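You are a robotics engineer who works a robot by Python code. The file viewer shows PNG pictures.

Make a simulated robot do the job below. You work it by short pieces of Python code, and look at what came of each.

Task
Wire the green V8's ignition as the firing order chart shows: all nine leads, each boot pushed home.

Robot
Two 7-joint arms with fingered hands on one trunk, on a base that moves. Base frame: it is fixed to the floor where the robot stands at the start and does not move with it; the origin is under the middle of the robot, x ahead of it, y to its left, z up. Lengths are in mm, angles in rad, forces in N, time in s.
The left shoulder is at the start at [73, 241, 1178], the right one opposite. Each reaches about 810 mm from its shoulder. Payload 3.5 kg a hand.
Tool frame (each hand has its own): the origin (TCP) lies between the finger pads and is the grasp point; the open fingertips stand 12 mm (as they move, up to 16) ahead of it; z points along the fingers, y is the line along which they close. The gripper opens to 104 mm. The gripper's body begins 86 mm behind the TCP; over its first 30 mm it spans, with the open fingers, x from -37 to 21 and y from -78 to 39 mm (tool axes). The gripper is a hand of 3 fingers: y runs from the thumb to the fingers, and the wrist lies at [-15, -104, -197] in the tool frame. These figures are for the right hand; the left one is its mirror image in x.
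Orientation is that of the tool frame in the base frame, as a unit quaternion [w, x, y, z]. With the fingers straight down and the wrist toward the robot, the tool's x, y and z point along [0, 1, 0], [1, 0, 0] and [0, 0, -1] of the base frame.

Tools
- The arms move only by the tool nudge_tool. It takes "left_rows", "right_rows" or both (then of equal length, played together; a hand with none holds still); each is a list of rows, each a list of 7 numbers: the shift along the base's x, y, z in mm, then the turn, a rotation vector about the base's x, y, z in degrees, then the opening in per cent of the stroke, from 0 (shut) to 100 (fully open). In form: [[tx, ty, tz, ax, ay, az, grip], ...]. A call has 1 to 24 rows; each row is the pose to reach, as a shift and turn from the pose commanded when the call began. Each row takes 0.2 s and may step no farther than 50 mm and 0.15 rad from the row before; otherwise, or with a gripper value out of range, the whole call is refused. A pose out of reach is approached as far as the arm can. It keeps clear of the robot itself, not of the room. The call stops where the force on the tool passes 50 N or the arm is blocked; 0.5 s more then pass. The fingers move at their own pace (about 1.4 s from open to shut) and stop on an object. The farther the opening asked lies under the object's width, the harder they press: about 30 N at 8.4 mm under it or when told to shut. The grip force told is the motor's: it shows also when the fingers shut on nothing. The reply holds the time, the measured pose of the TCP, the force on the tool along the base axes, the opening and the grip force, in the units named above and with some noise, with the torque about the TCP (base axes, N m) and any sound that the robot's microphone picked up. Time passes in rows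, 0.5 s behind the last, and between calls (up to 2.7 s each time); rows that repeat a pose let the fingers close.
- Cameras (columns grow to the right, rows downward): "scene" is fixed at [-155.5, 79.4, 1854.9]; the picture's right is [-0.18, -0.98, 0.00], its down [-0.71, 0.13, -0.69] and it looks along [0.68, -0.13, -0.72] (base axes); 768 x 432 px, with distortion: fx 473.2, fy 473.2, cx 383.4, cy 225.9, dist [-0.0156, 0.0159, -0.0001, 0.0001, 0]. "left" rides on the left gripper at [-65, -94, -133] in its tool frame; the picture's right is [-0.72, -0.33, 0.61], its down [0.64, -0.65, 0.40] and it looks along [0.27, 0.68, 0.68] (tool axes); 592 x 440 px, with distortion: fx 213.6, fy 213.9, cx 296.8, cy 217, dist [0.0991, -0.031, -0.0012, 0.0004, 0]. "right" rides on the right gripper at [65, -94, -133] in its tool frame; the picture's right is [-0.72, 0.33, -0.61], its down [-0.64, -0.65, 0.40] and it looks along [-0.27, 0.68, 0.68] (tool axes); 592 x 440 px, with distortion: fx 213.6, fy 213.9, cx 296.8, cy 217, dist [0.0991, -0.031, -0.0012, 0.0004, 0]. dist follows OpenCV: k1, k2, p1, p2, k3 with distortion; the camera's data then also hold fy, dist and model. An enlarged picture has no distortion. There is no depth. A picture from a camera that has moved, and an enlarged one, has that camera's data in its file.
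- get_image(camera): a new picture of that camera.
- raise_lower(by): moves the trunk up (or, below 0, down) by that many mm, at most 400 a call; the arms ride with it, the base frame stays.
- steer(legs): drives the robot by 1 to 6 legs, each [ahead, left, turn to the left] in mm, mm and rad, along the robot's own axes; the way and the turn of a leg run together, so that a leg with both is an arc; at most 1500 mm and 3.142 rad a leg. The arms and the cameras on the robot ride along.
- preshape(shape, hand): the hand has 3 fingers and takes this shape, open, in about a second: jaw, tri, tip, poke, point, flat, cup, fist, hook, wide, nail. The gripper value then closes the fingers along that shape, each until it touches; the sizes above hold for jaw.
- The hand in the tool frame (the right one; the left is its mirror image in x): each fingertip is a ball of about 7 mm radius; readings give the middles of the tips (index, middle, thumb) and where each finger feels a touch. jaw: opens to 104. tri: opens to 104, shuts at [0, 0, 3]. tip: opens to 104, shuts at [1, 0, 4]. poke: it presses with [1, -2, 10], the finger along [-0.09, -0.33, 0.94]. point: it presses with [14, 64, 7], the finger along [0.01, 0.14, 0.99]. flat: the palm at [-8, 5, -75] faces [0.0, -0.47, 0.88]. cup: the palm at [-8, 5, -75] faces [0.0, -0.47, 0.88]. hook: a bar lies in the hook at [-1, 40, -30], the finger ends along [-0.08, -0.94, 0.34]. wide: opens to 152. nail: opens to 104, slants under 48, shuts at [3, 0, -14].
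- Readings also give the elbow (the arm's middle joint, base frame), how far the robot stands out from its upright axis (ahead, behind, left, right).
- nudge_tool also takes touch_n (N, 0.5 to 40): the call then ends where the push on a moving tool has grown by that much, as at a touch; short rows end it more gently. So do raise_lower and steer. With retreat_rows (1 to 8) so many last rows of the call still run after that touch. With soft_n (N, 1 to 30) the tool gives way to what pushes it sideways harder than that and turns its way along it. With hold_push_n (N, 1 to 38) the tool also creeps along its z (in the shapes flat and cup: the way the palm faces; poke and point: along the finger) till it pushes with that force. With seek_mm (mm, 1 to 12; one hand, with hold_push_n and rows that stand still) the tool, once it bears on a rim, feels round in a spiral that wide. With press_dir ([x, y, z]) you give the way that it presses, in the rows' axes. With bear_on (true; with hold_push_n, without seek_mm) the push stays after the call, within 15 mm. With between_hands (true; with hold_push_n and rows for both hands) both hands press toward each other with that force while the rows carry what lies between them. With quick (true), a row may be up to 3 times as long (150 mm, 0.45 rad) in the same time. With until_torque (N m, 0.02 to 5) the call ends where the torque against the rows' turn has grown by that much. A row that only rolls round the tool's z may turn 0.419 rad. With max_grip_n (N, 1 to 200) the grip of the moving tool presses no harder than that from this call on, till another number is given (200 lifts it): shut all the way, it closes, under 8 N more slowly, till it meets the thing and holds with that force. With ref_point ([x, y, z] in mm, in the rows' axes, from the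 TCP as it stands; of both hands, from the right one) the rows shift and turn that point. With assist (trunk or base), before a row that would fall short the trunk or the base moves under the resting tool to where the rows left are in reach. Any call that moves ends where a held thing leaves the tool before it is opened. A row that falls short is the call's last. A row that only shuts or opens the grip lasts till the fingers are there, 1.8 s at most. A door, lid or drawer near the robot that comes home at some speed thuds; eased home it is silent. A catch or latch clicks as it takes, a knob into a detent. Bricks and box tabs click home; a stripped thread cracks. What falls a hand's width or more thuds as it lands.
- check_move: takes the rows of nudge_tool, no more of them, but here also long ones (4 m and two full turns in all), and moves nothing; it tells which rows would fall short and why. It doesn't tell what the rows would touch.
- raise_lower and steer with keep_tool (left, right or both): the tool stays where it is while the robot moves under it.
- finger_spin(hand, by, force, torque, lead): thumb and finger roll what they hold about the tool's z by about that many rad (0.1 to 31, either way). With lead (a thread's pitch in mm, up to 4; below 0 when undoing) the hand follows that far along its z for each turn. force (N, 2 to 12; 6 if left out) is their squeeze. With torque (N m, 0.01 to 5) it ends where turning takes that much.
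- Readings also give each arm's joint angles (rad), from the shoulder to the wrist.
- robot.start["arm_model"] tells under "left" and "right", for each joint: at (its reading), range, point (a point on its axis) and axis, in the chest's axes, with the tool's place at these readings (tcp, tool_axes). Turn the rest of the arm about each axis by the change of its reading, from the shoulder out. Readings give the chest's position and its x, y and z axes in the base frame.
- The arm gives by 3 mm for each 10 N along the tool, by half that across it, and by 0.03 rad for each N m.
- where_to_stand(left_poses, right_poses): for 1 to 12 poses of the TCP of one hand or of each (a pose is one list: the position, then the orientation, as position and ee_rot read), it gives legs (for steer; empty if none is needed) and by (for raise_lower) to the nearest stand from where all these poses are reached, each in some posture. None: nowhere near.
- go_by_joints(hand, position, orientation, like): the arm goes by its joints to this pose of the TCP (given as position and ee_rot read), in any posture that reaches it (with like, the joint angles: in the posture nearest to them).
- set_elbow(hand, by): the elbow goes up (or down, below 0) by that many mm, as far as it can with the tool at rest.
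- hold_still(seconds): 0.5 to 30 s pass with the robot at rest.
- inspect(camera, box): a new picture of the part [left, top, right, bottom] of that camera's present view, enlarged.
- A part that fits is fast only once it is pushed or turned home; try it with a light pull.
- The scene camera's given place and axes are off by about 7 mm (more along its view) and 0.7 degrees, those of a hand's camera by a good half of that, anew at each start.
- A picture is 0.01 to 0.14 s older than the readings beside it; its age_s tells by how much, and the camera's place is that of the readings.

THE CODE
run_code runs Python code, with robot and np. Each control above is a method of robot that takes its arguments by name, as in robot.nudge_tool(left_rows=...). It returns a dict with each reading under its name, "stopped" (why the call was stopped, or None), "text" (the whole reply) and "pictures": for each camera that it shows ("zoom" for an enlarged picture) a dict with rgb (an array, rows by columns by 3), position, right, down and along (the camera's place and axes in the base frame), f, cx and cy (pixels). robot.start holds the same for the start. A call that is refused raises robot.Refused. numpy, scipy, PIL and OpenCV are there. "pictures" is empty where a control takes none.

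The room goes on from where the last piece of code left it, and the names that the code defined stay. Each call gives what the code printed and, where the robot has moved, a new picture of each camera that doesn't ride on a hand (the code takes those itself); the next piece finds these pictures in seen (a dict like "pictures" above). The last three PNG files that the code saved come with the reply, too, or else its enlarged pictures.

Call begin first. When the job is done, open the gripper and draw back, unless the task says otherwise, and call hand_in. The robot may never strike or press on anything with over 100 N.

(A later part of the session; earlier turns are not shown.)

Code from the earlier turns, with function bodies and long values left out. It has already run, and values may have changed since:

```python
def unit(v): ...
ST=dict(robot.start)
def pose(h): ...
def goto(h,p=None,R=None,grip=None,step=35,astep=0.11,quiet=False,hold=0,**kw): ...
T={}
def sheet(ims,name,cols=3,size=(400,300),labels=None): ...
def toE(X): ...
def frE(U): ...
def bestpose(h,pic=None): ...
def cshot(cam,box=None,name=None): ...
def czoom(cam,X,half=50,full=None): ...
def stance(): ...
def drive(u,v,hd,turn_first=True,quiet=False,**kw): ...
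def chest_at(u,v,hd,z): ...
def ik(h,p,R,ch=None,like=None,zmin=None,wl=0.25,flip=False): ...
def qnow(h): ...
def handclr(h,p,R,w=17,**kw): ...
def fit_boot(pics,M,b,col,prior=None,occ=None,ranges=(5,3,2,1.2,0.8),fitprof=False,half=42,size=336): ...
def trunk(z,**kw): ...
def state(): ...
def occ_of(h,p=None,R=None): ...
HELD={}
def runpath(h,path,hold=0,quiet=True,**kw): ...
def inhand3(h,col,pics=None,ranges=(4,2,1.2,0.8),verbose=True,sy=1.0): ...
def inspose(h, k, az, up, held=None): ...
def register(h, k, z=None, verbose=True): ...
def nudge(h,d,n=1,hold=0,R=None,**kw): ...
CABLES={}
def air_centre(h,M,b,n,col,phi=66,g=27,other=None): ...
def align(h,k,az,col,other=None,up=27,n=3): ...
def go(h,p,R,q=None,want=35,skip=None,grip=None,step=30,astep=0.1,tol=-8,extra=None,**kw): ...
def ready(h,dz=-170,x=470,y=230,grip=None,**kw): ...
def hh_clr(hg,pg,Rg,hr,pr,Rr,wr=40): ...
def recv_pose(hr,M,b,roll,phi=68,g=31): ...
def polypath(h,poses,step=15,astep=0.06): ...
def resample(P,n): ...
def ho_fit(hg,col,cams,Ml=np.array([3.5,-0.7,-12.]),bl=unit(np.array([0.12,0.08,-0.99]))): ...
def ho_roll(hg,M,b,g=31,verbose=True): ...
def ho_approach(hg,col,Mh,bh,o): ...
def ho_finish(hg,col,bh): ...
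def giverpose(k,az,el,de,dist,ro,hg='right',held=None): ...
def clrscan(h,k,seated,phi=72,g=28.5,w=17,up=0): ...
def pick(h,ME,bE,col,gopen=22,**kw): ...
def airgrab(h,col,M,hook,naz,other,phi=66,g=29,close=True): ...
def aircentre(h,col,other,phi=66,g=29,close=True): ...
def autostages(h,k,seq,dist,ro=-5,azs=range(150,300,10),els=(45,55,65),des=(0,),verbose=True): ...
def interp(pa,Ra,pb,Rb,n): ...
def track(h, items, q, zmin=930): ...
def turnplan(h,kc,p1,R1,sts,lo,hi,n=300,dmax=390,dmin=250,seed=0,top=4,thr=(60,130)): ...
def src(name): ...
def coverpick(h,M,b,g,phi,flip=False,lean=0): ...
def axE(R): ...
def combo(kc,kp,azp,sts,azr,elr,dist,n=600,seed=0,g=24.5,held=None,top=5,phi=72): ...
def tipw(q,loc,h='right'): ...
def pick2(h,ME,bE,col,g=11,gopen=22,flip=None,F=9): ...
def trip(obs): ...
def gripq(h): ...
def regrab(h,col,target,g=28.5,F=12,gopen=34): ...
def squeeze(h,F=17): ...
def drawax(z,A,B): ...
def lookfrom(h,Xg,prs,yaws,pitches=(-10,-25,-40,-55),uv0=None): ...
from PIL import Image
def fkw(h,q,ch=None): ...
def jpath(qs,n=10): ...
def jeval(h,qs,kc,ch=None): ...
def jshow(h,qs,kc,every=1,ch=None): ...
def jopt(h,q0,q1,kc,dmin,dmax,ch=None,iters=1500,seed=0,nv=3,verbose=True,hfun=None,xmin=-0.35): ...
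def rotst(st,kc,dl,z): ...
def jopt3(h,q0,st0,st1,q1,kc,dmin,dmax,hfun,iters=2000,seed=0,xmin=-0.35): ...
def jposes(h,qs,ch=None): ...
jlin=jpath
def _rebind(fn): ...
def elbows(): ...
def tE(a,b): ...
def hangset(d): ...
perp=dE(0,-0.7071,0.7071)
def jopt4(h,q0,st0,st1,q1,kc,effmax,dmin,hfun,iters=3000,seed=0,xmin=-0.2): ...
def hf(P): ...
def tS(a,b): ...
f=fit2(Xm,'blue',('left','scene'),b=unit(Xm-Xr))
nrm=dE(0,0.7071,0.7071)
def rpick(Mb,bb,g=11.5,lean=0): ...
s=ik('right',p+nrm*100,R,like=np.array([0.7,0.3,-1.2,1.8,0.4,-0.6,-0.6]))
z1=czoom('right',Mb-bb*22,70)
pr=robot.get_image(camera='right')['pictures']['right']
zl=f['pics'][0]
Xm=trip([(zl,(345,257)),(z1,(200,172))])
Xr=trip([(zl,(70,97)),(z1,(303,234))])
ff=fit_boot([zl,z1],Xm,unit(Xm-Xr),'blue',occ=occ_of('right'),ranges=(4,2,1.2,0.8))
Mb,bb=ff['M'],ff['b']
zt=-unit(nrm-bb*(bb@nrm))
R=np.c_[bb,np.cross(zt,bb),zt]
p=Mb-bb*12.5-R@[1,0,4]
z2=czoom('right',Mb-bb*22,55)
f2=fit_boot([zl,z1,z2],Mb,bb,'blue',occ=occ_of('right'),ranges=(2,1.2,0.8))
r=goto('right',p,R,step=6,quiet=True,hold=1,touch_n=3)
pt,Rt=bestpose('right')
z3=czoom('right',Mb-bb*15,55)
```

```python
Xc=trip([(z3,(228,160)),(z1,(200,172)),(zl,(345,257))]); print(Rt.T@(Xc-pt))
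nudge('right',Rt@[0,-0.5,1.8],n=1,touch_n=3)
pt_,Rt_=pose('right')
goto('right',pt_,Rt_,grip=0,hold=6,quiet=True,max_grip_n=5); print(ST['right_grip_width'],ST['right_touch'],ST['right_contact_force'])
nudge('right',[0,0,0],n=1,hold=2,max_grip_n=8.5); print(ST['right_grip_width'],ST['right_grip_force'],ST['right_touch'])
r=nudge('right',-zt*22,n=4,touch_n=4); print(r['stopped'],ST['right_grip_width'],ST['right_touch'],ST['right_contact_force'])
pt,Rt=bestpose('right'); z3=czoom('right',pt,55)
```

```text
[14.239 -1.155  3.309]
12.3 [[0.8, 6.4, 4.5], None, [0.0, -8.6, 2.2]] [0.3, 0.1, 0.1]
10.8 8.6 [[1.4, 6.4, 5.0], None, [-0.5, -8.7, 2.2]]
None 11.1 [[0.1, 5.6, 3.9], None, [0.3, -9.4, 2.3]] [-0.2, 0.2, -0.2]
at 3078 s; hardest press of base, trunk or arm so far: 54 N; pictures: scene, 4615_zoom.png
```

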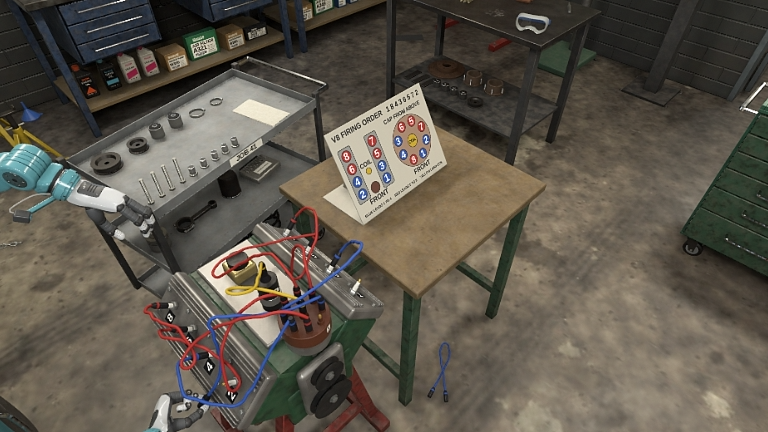

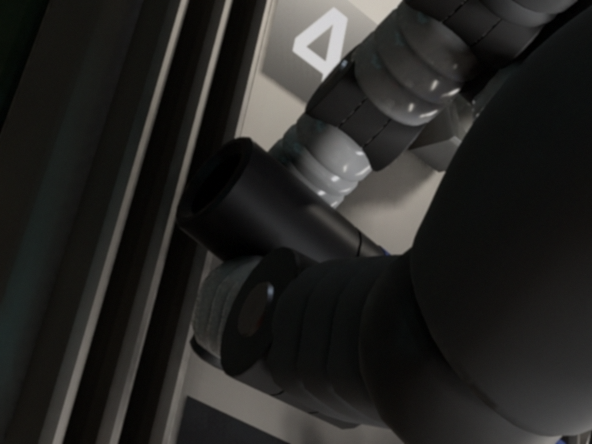

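```python
p_,R_=pose('right')
for w in [(74,305,830),(66,328,900)]:
    r=goto('right',frE(w),R_,step=12,quiet=True,touch_n=3); print(r['stopped'],ST['right_grip_width'],ST['right_contact_force'])
    if r['stopped']: break
pr=robot.get_image(camera='right')['pictures']['right']; Image.fromarray(pr['rgb']).resize((1184,880)).save('a.png')
zs=cshot('scene',[130,310,290,430]); Image.fromarray(zs['rgb']).save('b.png'); state()
```

```text
None 11.1 [0.3, -0.6, -1.5]
None 11.3 [0.0, 0.9, -0.2]
t 3084 stance [ 135.  714. -110.] chest z 1150.8
  L E [ 308.9  187.7 1127.4] F [0.2, 0.3, 0.4] w 50.2 gf 0.1 q [ 1.03  1.76 -0.39  2.18  1.84 -0.98  0.14]
  R E [ 66.1 325.5 901.5] F [0.0, 0.9, -0.2] w 11.3 gf 8.5 q [ 1.21  0.47 -1.7   2.36 -0.12 -1.    0.19]
at 3085 s; hardest press of base, trunk or arm so far: 54 N; pictures: scene, a.png, b.png
```

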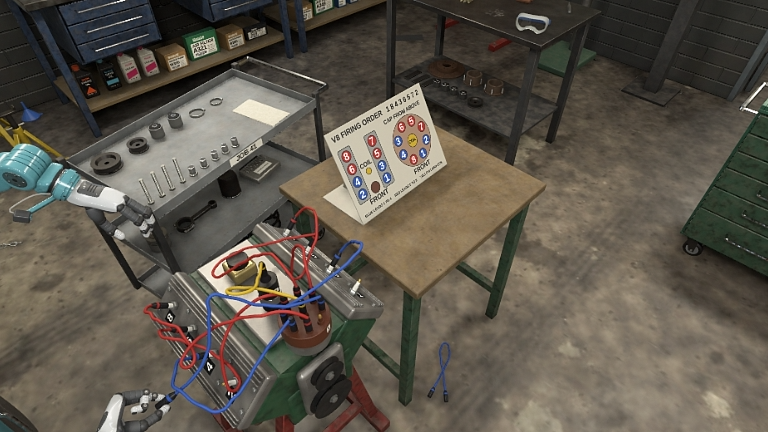

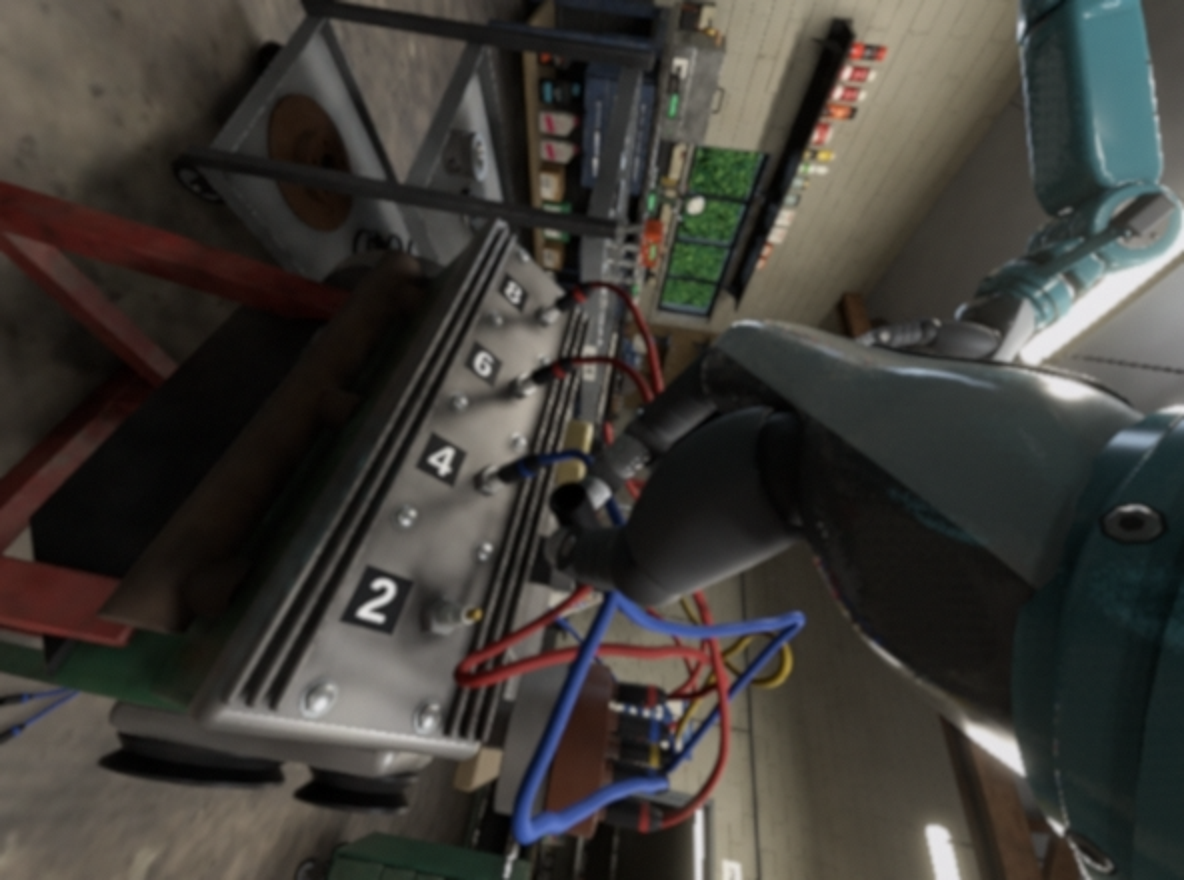

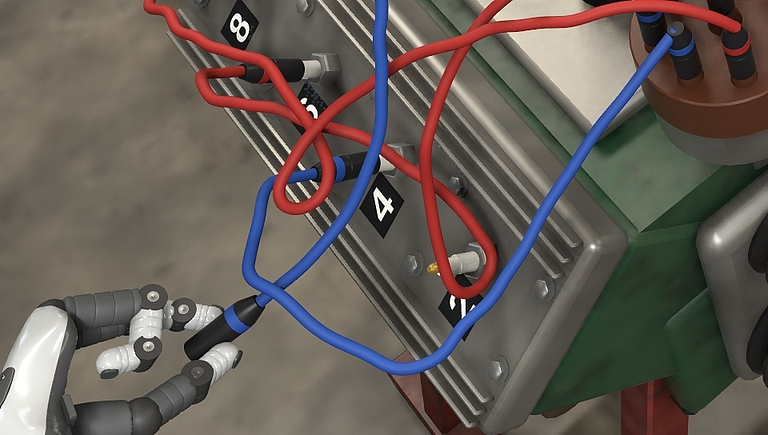

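```python
p_,R_=pose('right')
for w in [(50,335,960),(10,335,1040)]:
    s=ik('right',frE(w),R_,like=qnow('right')); print(None if s is None else s['score'])
r=goto('right',frE((60,338,940)),R_,step=12,quiet=True,touch_n=3); print(r['stopped'],ST['right_grip_width'],ST['right_contact_force'])
drive(60,780,-118,turn_first=False,keep_tool='right',quiet=True); elbows()
r=goto('right',frE((20,338,1030)),R_,step=12,quiet=True,touch_n=3); print(r['stopped'],ST['right_grip_width'],ST['right_contact_force'])
trunk(1250,keep_tool='right')
state(); elbows()
zs=cshot('scene',[130,290,310,425]); Image.fromarray(zs['rgb']).save('b.png')
```

```text
-0.25982563059842045
None
None 10.7 [0.3, -1.1, -1.0]
elbows [ 506.  467. 1197.] [-307.  561. 1032.]
None 10.4 [0.2, -0.4, -0.6]
  * right_touch [[0.5, 7.0, 4.1], None, [-0.2, -9.0, 3.4]]
  * hardest press of base, trunk or arm so far 54 N
  * stops so far 2, the hardest at 52 N
t 3099 stance [  58.  780. -118.] chest z 1248.0
  L E [ 163.9  233.5 1225.4] F [-0.3, 0.4, -1.0] w 50.2 gf 0.0 q [ 0.86  1.5  -0.2   2.1   1.67 -1.2   0.18]
  R E [  20.6  337.9 1028.4] F [0.9, 0.4, -0.2] w 10.4 gf 8.5 q [ 1.3   0.2  -1.62  1.99  0.16 -0.78  0.11]
elbows [ 495.  442. 1246.] [-337.  609. 1135.]
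at 3099 s; hardest press of base, trunk or arm so far: 54 N; pictures: scene, b.png
```

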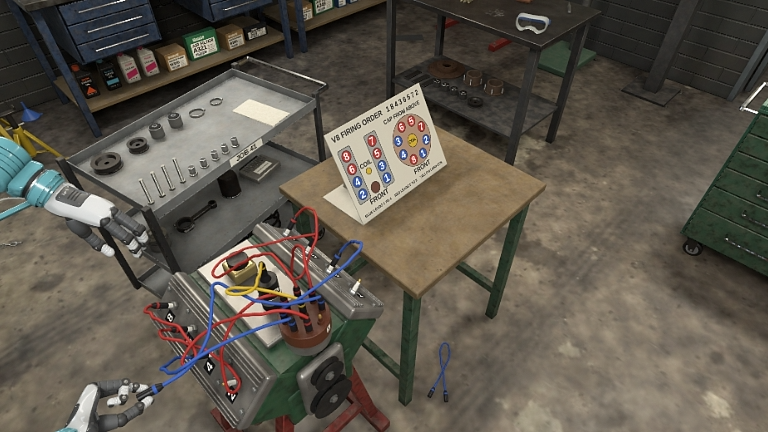

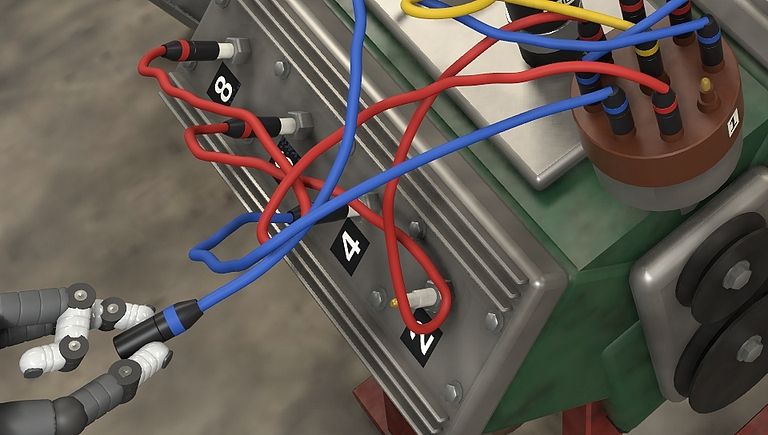

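```python
pr=robot.get_image(camera='right')['pictures']['right']; Image.fromarray(pr['rgb']).resize((1184,880)).save('a.png')
pl=robot.get_image(camera='left')['pictures']['left']; Image.fromarray(pl['rgb']).resize((1184,880)).save('b.png')
```

```text
at 3099 s; hardest press of base, trunk or arm so far: 54 N; pictures: a.png, b.png
```

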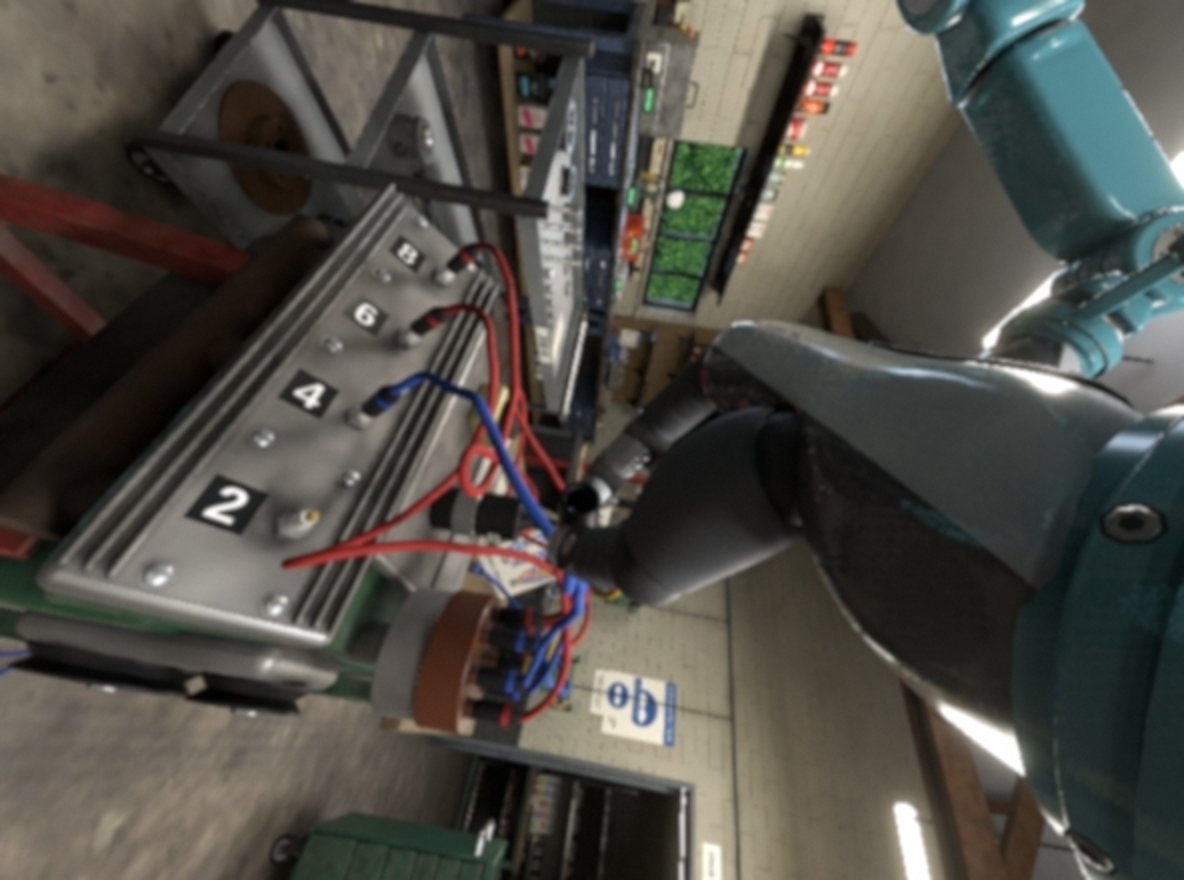

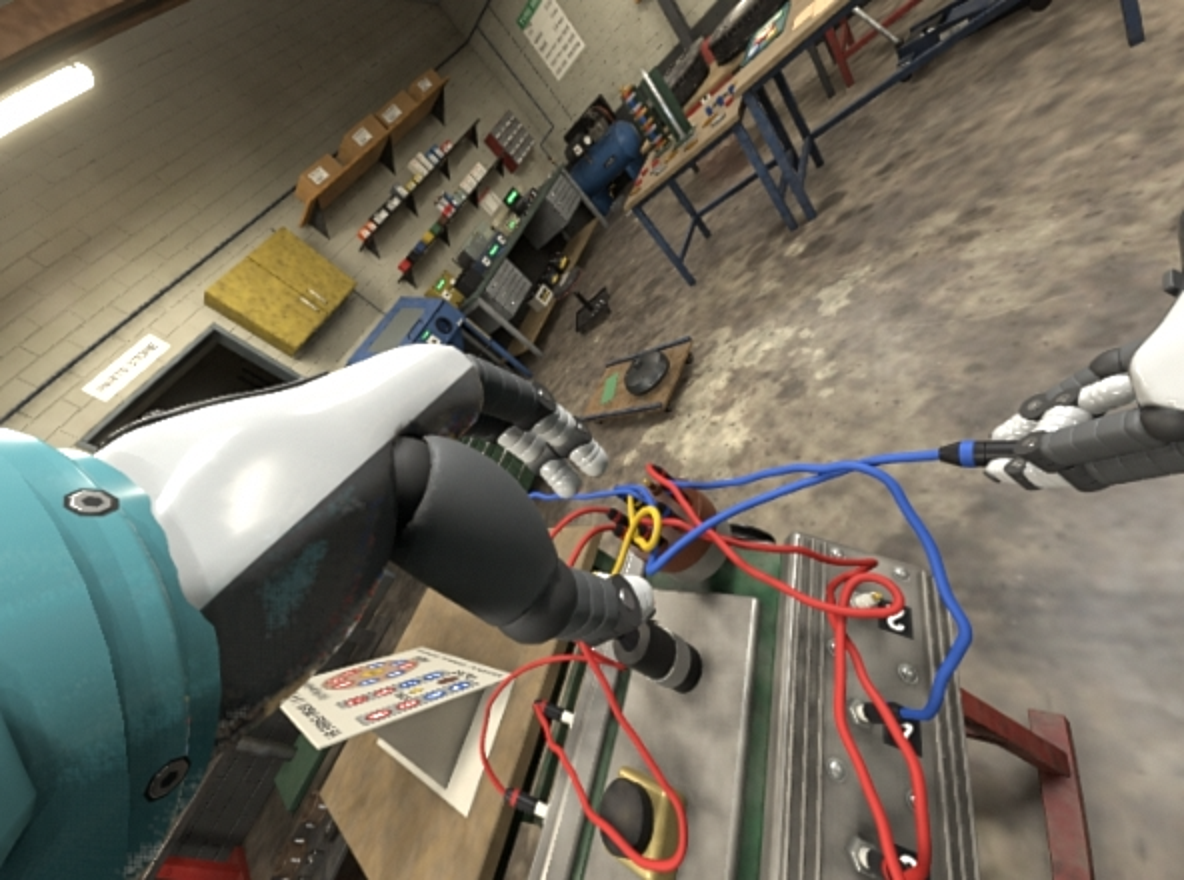

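```python
out_=[]
for st in [(58,780,-118,1248),(0,760,-120,1248),(0,770,-110,1248),(100,780,-130,1248)]:
  ch=chest_at(*st)
  for a in (95,105,115):
    for el in (25,32,38):
      for ro in (35,50,65):
        pg,Rg=giverpose('c2',a,el,-5,440,ro); s=ik('right',pg,Rg,ch=ch,like=qnow('right'),wl=0.05)
        if s is None or s['score']<0.15: continue
        b_=Rg@[0,0,-1.]; M_=pg+Rg@[1,0,-9]
        for rr in range(-10,81,10):
            pr_,Rr_,n_=recv_pose('left',M_,b_,rr,68,25)
            # interleave: receiver y should be ~perpendicular to giver y
            if abs(Rr_[:,1]@Rg[:,1])>0.45: continue
            s2=ik('left',pr_,Rr_,ch=ch,like=QR,wl=0.05)
            if s2 is None or s2['score']<0.15: continue
            c=hh_clr('right',pg,Rg,'left',pr_,Rr_)
            out_.append((round(min(s['score'],s2['score'])+min(c,6)/50,2),st,a,el,ro,rr,round(c,1),round(min(handclr('left',pr_,Rr_))),s['q'].round(1).tolist(),s2['q'].round(1).tolist()))
out_.sort(key=lambda x:-x[0])
for ro in (35,50,65):
    for o_ in [x for x in out_ if x[4]==ro][:3]: print(o_)
```

```text
(np.float64(0.52), (58, 780, -118, 1248), 95, 25, 35, 10, np.float64(10.1), 111, [0.9, 0.4, -1.1, 2.2, -0.3, -0.3, 0.6], [0.8, 0.4, -0.2, 1.5, 2.0, -1.5, 0.3])
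(np.float64(0.52), (58, 780, -118, 1248), 95, 25, 35, 20, np.float64(10.3), 100, [0.9, 0.4, -1.1, 2.2, -0.3, -0.3, 0.6], [0.7, 0.3, -0.0, 1.6, 2.0, -1.5, 0.2])
(np.float64(0.52), (58, 780, -118, 1248), 95, 32, 35, 10, np.float64(10.4), 124, [1.2, 0.4, -1.2, 2.1, 0.0, -0.5, 0.6], [0.9, 0.4, -0.1, 1.4, 2.1, -1.5, 0.5])
(np.float64(0.52), (58, 780, -118, 1248), 95, 25, 50, 20, np.float64(9.0), 96, [1.1, 0.5, -1.2, 2.2, 0.2, -0.2, 0.1], [0.7, 0.3, -0.0, 1.6, 2.0, -1.5, 0.3])
(np.float64(0.51), (58, 780, -118, 1248), 95, 25, 50, 30, np.float64(11.6), 82, [1.1, 0.5, -1.2, 2.2, 0.2, -0.2, 0.1], [0.6, 0.3, -0.0, 1.6, 2.1, -1.4, 0.1])
(np.float64(0.51), (58, 780, -118, 1248), 95, 25, 50, 40, np.float64(8.5), 68, [1.1, 0.5, -1.2, 2.2, 0.2, -0.2, 0.1], [0.6, 0.2, 0.0, 1.6, 2.1, -1.4, -0.1])
(np.float64(0.51), (58, 780, -118, 1248), 95, 25, 65, 40, np.float64(10.4), 60, [1.2, 0.5, -1.2, 2.1, 1.0, -0.3, -0.6], [0.5, 0.2, 0.0, 1.6, 2.1, -1.4, -0.1])
(np.float64(0.51), (0, 760, -120, 1248), 95, 25, 65, 40, np.float64(10.4), 60, [1.3, 0.4, -1.3, 2.2, 0.5, -0.4, -0.2], [0.4, 0.3, 0.2, 1.8, 2.3, -1.4, -0.0])
(np.float64(0.5), (58, 780, -118, 1248), 95, 25, 65, 50, np.float64(9.9), 43, [1.2, 0.5, -1.2, 2.1, 1.0, -0.3, -0.6], [0.5, 0.1, 0.1, 1.6, 2.2, -1.4, -0.2])
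at 3099 s; hardest press of base, trunk or arm so far: 54 N; pictures: none, as the robot has not moved
```

```python
pg,Rg=giverpose('c2',95,30,-5,432,45); print(toE(pg))
r=goto('right',pg,Rg,step=12,astep=0.05,quiet=True,touch_n=3); print(r['stopped'],ST['right_grip_width'],ST['right_contact_force'])
pl=robot.get_image(camera='left')['pictures']['left']; Image.fromarray(pl['rgb']).resize((1184,880)).save('b.png')
f=ho_fit('right','blue',('right','left'),Ml=np.array([4,0.,-8]),bl=unit(np.array([0.3,0.0,-0.95])))
f['ims'][0].save('c.png')
```

```text
[ -50.408  328.891 1212.853]
None 11.5 [-0.1, 0.0, -1.3]
  held [ -4.6  -0.9 -10.1] [-0.23  0.06 -0.97] E [ -56.1  335.4 1218.2] [-0.39  0.76  0.52] edges 68 81
at 3107 s; hardest press of base, trunk or arm so far: 54 N; pictures: scene, b.png, c.png
```

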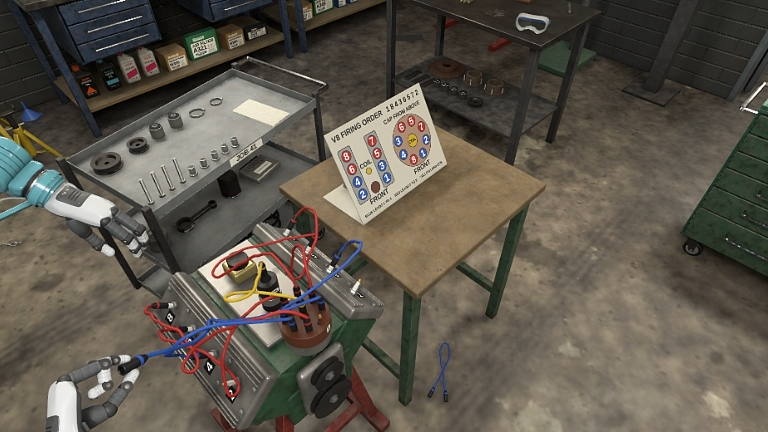

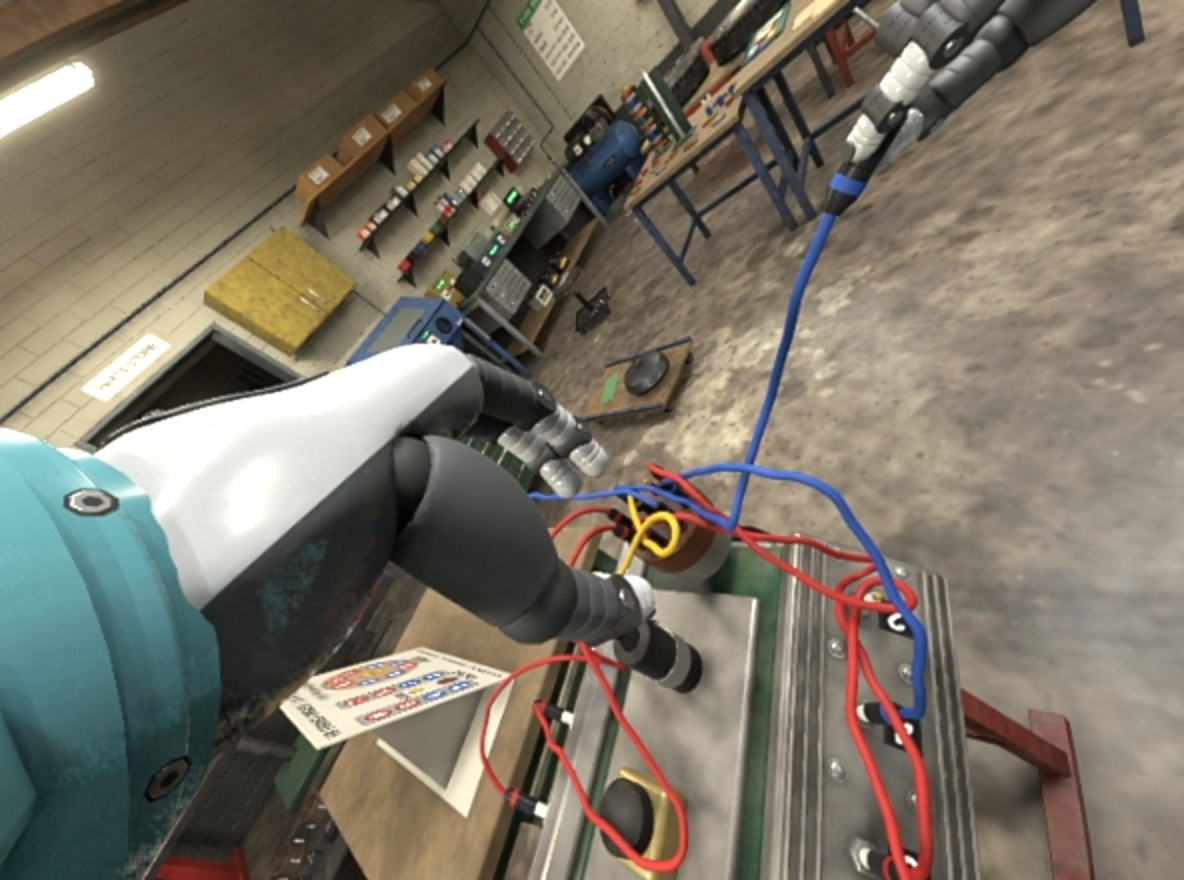

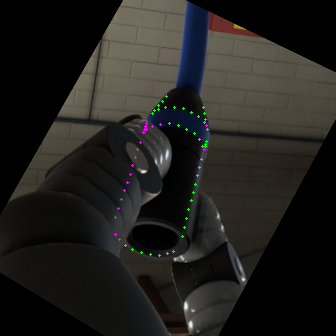

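```python
Mh,bh=f['M'],f['b']
o=ho_roll('right',Mh,bh,g=25)
CABLES['4']=np.array([frE(x) for x in resample(np.array([(-16,40,997),(-5,100,1040),(20,160,1060),(70,220,1020),(110,255,940),(135,255,890),(140,240,874)],float),50)])
CABLES.pop('2',None)
CABLES['up']=np.linspace(frE([30,130,1050]),pose('right')[0],40)
if o is not None and o[6]>2:
    out=ho_approach('right','blue',Mh,bh,o)
    f=air_centre('left',out['M'],out['b'],o[4],'blue',68,25,other='right')
    bh=f['b']; print(HELD['left'],f['ok']); state(); elbows()
```

```text
roll 30 clr 4.9 score 0.41 [ 0.5  0.5 -0.2  1.7  2.4 -1.   0. ]
  roll 20 clr 3.8 score 0.41 [ 0.6  0.5 -0.2  1.7  2.4 -1.   0.2]
  roll 40 clr 2.6 score 0.36 [ 0.5  0.4 -0.1  1.7  2.4 -1.  -0.2]
['hardest press of base, trunk or arm so far: 54 N', 'stops so far: 2, the hardest at 52 N']
boot at E [ -58.5  331.7 1220.9] axis E [-0.472  0.563  0.678] edges 54 60
  centring error [-2.3  0.4  1. ] axis [-0.384 -0.106  0.917] edges 84 86
  centring error [-0.5 -0.8 -1.3] axis [-0.39  -0.104  0.915] edges 81 83
  centring error [-2.9 -1.4  4.3] axis [-0.391 -0.104  0.914] edges 83 84
  centring error [0.7 0.1 0.4] axis [-0.377 -0.099  0.921] edges 81 82
(array([-8.768, -2.38 , 26.628]), array([-0.377, -0.099,  0.921])) True
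t 3116 stance [  59.  781. -118.] chest z 1249.3
  L E [ -42.6  316.5 1204. ] F [-0.2, 0.1, 0.5] w 47.9 gf 0.1 q [ 0.34  0.47 -0.16  1.88  2.36 -0.7   0.12]
  R E [ -51.   329.6 1212.3] F [0.1, -1.1, -1.5] w 11.0 gf 9.1 q [ 1.2   0.48 -1.18  2.1   0.24 -0.33  0.3 ]
elbows [320. 476. 987.] [-402.  670. 1130.]
at 3116 s; hardest press of base, trunk or arm so far: 54 N; pictures: scene, 4656_zoom.png, 4659_zoom.png, 4661_zoom.png
```

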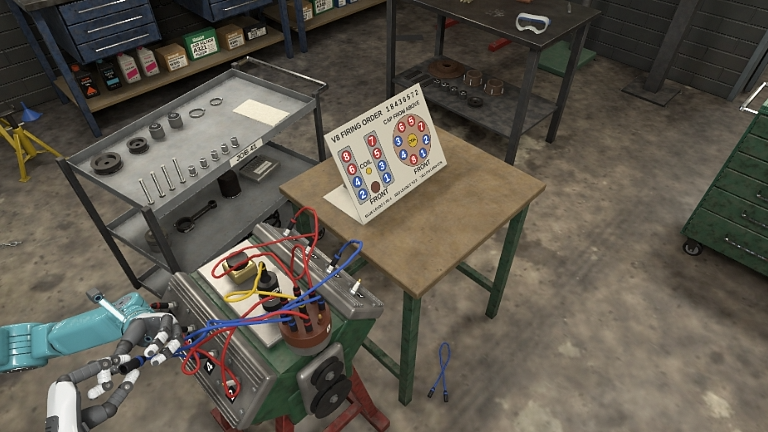

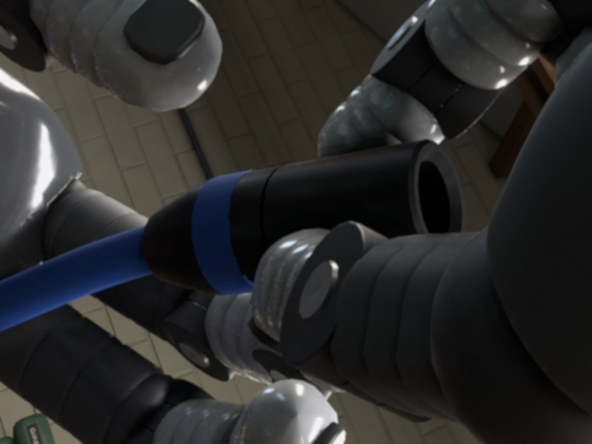

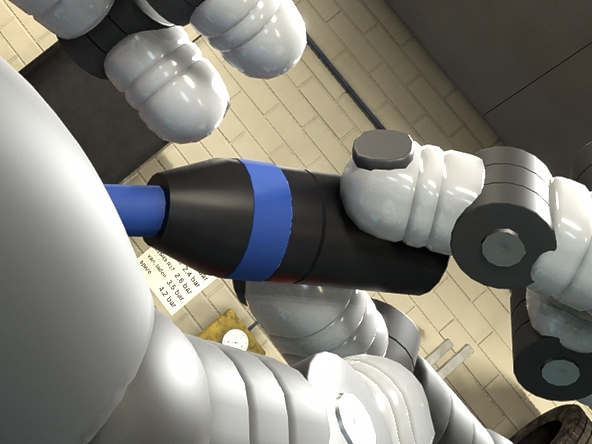

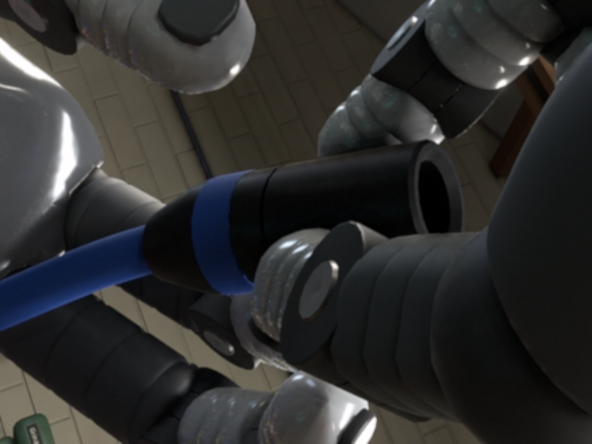

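```python
k='p2'; q0=qnow('left'); st0=tuple(stance())+(ST['chest position'][2],)
HELD['left']=(np.array([-9.1,0,25.5]),unit(np.array([-0.36,0,0.93])))
def hf(P): return np.interp(P[:,0],[-40,30],[1080,1000])
PL={}
for azp in (200,215):
  for st1 in [st0,(135,790,-120,st0[3]),(200,790,-125,st0[3])]:
    ch=chest_at(*st1); p1,R1=inspose('left',k,azp,85); p1=p1+perp*35
    s=ik('left',p1,R1,ch=ch); s0=ik('left',*inspose('left',k,azp,0),ch=ch,like=s['q'])
    c0,QV,ev=jopt4('left',q0,st0,st1,s['q'],'c2',412,370,hf,iters=2400); PL[azp,st1]=(QV,c0,ev)
    print(azp,np.round(st1),'%.2f %.2f'%(s['score'],s0['score']),s['q'].round(1),'cost %.2f'%c0)
kk=min(PL,key=lambda x:PL[x][1]); print(kk); print(np.array(PL[kk][0]).round(1)); print(PL[kk][2].round(2))
```

```text
200 [  59.  781. -118. 1249.] 0.42 0.35 [ 0.1  0.7 -0.7  2.2 -0.7 -0.9  0.2] cost 1.69
200 [ 135.  790. -120. 1249.] 0.45 0.35 [ 0.6  0.7 -1.2  2.1 -0.7 -1.2  0.4] cost 1.67
200 [ 200.  790. -125. 1249.] 0.44 0.35 [ 0.6  0.6 -1.2  2.  -0.7 -1.3  0.4] cost 1.77
215 [  59.  781. -118. 1249.] 0.45 0.36 [ 0.3  0.7 -0.9  2.1 -0.9 -1.2  0.6] cost 2.06
215 [ 135.  790. -120. 1249.] 0.44 0.35 [ 0.6  0.6 -1.2  2.  -0.8 -1.4  0.6] cost 1.81
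215 [ 200.  790. -125. 1249.] 0.44 0.35 [ 0.6  0.5 -1.2  1.9 -0.8 -1.4  0.6] cost 1.96
(200, (135, 790, -120, 1249.3))
[[ 0.3  0.5 -0.2  1.9  2.4 -0.7  0.1]
 [ 0.5  0.5 -0.3  1.8  1.8 -0.7  0.1]
 [ 0.6  0.5 -0.3  2.   1.3 -0.8  0.1]
 [ 0.8  0.5 -0.5  2.   0.8 -1.   0.2]
 [ 0.8  0.6 -0.7  2.2  0.3 -1.1  0.3]
 [ 0.8  0.6 -1.   2.2 -0.3 -1.3  0.3]
 [ 0.6  0.7 -1.2  2.1 -0.7 -1.2  0.4]]
[[-106.8   295.38 1122.77  354.13    0.72    0.38   -0.58  373.15]
 [-117.32  280.35 1132.44  351.39    0.98    0.11   -0.19  377.68]
 [ -88.93  288.64 1132.44  352.76    0.98    0.15   -0.14  380.31]
 [ -60.46  297.12 1132.44  356.72    0.98    0.2    -0.09  385.59]
 [ -72.81  299.82 1107.2   355.16    0.99    0.08    0.08  389.13]
 [ -73.65  285.98 1094.07  342.9     0.94   -0.01    0.34  386.2 ]
 [ -63.25  269.29 1086.64  327.73    0.83   -0.01    0.55  381.33]
 [ -50.06  253.31 1093.09  317.52    0.65   -0.01    0.76  384.22]
 [ -30.23  237.84 1071.22  298.38    0.46    0.08    0.88  376.39]
 [  -9.97  232.45 1063.47  293.98    0.24    0.15    0.96  384.08]
 [  15.38  236.18  997.78  289.59    0.32    0.35    0.88  371.19]
 [  44.9   251.33  937.2   312.99    0.42    0.46    0.78  385.99]]
at 3116 s; hardest press of base, trunk or arm so far: 54 N; pictures: none, as the robot has not moved
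```

```python
kk=(200,(135,790,-120,st0[3])); QV,c0,ev=PL[kk]; st1=kk[1]; az=205
r=ho_finish('right','blue',bh)
nudge('left',[0,0,0],n=1,hold=2,max_grip_n=16)
print(gripq('left'),ST['left_grip_force'],ST['left_fingertips'],HELD['left'])
```

```text
5N 6.8 [[-4.9, 5.5, 4.8], [6.5, 8.1, 3.3], [0.0, -7.6, 4.1]] ['hardest press of base, trunk or arm so far: 54 N', 'stops so far: 2, the hardest at 52 N']
  12N 7.3 12.4 [[-5.2, 5.7, 4.2], [7.4, 8.0, 3.4], [-0.3, -6.5, 4.4]] ['hardest press of base, trunk or arm so far: 54 N', 'stops so far: 2, the hardest at 52 N']
  left mouth [-8.2 -1.4 26.1] axis [-0.356 -0.066  0.932] held at s=23.7 c [0.2 0.2 4. ] edges 27 29 moved 1.7 mm 3.8 deg
['hardest press of base, trunk or arm so far: 54 N', 'stops so far: 2, the hardest at 52 N']
  left mouth [-9.  -0.3 26.9] axis [-0.399 -0.054  0.915] held at s=26.0 c [1.4 1.1 3.1] edges 70 82 moved 1.6 mm 2.8 deg
(7.1, [2.2, 1.1], 2.3) 16.0 [[-8.1, 9.1, 2.8], [9.2, 12.2, 3.4], [-0.1, -11.9, 3.1]] (array([-8.983, -0.286, 26.927]), array([-0.399, -0.054,  0.915]))
at 3124 s; hardest press of base, trunk or arm so far: 54 N; pictures: scene, 4667_zoom.png, 4671_zoom.png, 4673_zoom.png
```

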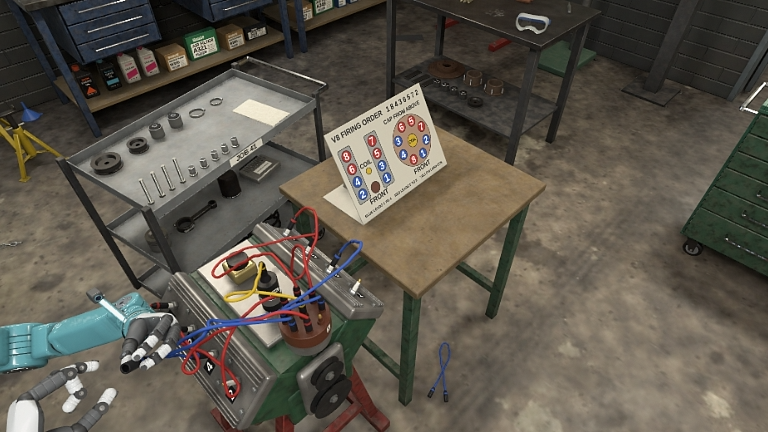

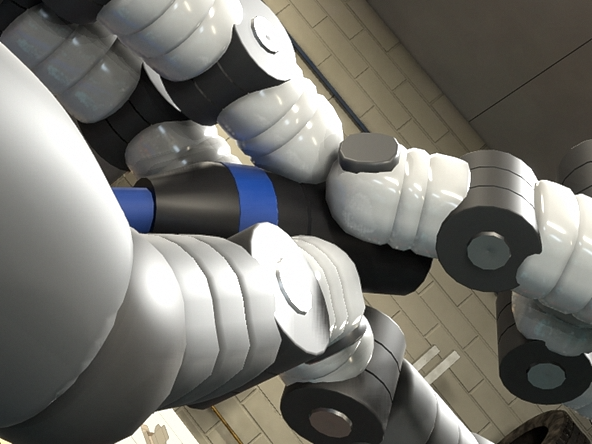

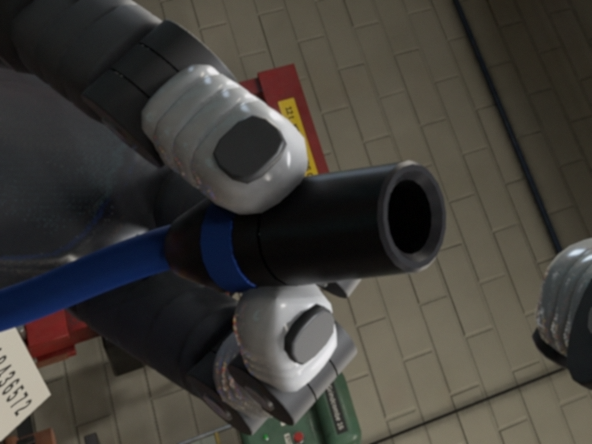

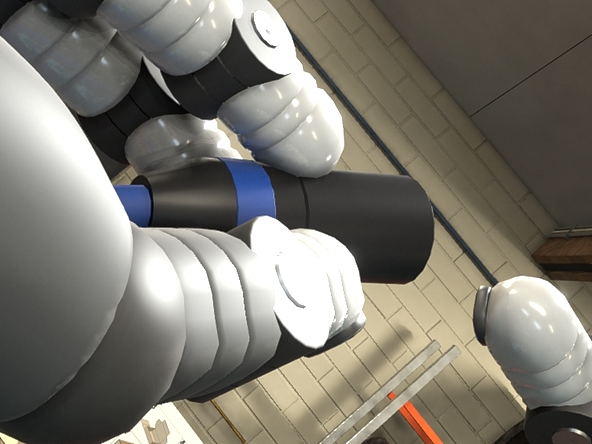

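```python
pr_,Rr_=pose('right')
goto('right',frE(toE(pr_)+[-90,50,50]),Rr_,quiet=True)
path=polypath('left',jposes('left',jlin(QV[:3],2))); runpath('left',path); print(gripq('left'),ST['left_grip_force'])
drive(*st1[:3],turn_first=False,quiet=True)
p1,R1=inspose('left',k,az,85); p1=p1+perp*35
poses=jposes('left',jlin(QV[2:],2))[:-1]+[(p1,R1)]
path=polypath('left',poses)
runpath('left',path)
print(gripq('left'),ST['left_fingertips']); state()
f=inhand3('left','blue')
pl=robot.get_image(camera='left')['pictures']['left']; Image.fromarray(pl['rgb']).resize((1184,880)).save('a.png')
zs=cshot('scene',[150,270,370,432]); Image.fromarray(zs['rgb']).save('b.png')
```

```text
(6.6, [1.8, 1.1], 1.7) 16.6
(4.2, [2.4, 1.9], 4.5) [[-9.0, 6.6, 4.0], [7.6, 14.2, 5.7], [0.3, -10.4, 3.1]]
t 3140 stance [ 136.  791. -120.] chest z 1248.7
  L E [ 45.3 251.9 936.3] F [-0.5, -0.4, 0.6] w 4.2 gf 11.0 q [ 0.53  0.65 -1.19  1.99 -0.84 -1.23  0.51]
  R E [-100.2  434.8 1298.6] F [-0.1, -1.0, -0.5] w 27.8 gf 0.2 q [ 1.58  1.04 -1.25  2.32  0.65 -0.1   0.37]
  left mouth [-12.5   0.8  24. ] axis [-0.589  0.015  0.808] held at s=23.3 c [1.2 0.4 5.2] edges 30 33 moved 4.7 mm 13.1 deg
at 3141 s; hardest press of base, trunk or arm so far: 54 N; pictures: scene, a.png, b.png
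```

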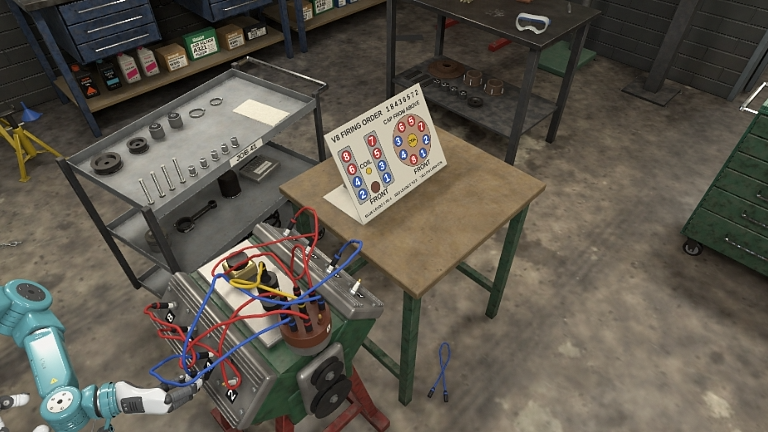

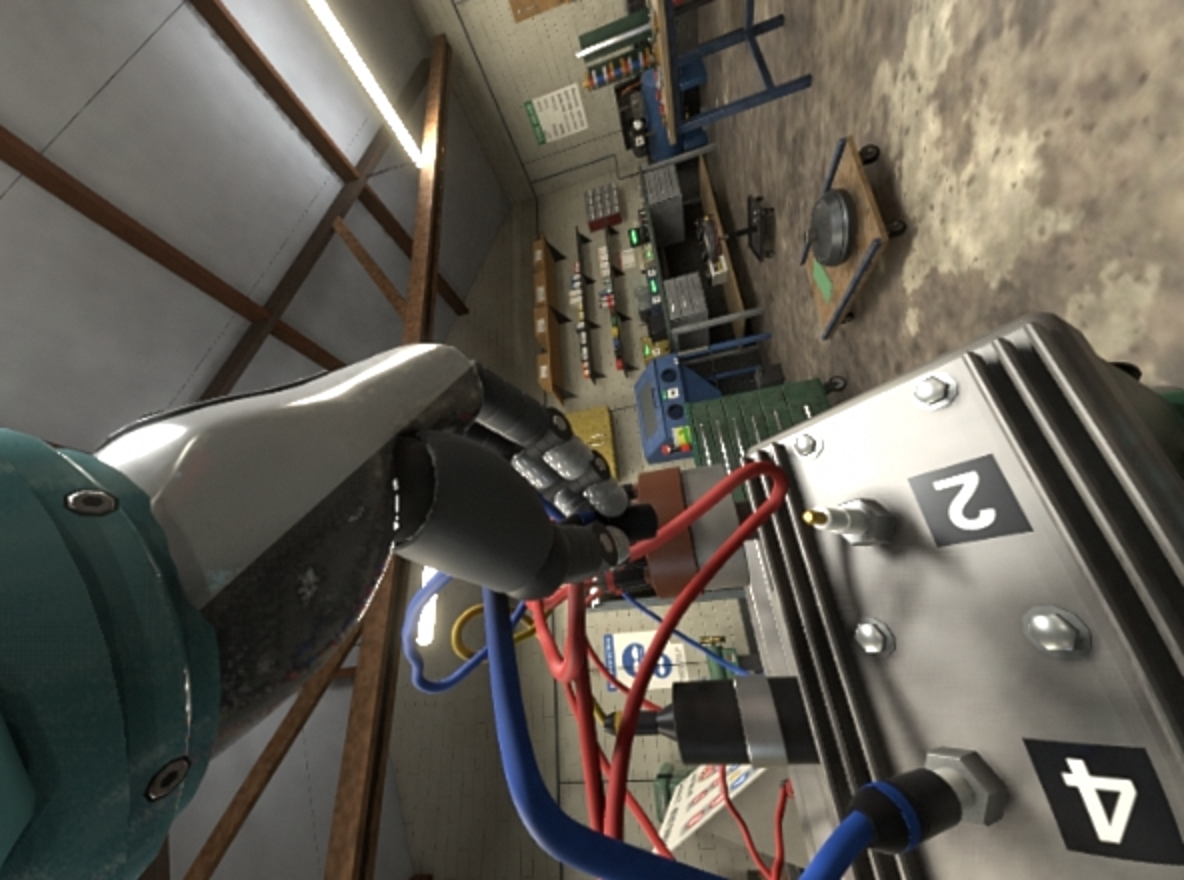

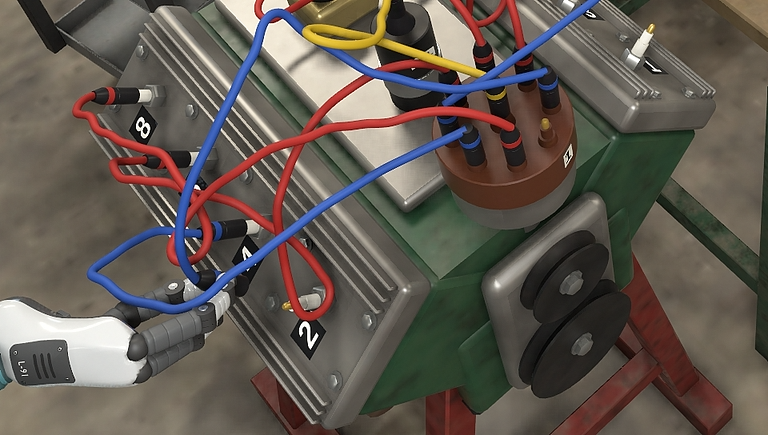

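```python
r=goto('left',*inspose('left',k,az,42),step=12,astep=0.06,quiet=True,max_grip_n=18); print(gripq('left'),ST['left_grip_force'])
f,d,ok=align('left',k,az,'blue','scene',up=27,n=4)
print(ok,d,gripq('left'),ST['left_grip_force'],ST['left_fingertips'])
```

```text
(3.8, [3.1, 3.5], 3.8) 12.7
  register ['p2'] [-0.68 -0.19  0.84]
  register ['p2'] [ 0.24 -0.95 -0.12]
  left mouth [-10.3   3.1  27.4] axis [-0.581  0.01   0.814] held at s=24.9 c [4.2 2.9 7.2] edges 66 68 moved 4.7 mm 0.6 deg
  lateral [ 0.7 -3.7  3.4] up 41.4 tilt 0.5
  register ['p2'] [-0.8  -0.12  1.06]
  register [] [0. 0. 0.]
  left mouth [-10.7   2.4  26.4] axis [-0.578  0.013  0.816] held at s=24.2 c [3.3 2.1 6.7] edges 63 67 moved 1.3 mm 0.3 deg
  lateral [0.4 0.1 0.1] up 28.1 tilt 0.7
True [-0.804 -0.121  1.062] (3.8, [2.7, 3.0], 3.0) 12.7 [[-7.9, 7.0, 4.0], [9.5, 13.7, 5.2], [-0.8, -9.9, 2.6]]
at 3143 s; hardest press of base, trunk or arm so far: 54 N; pictures: scene, 4695_zoom.png, 4697_zoom.png, 4699_zoom.png
```

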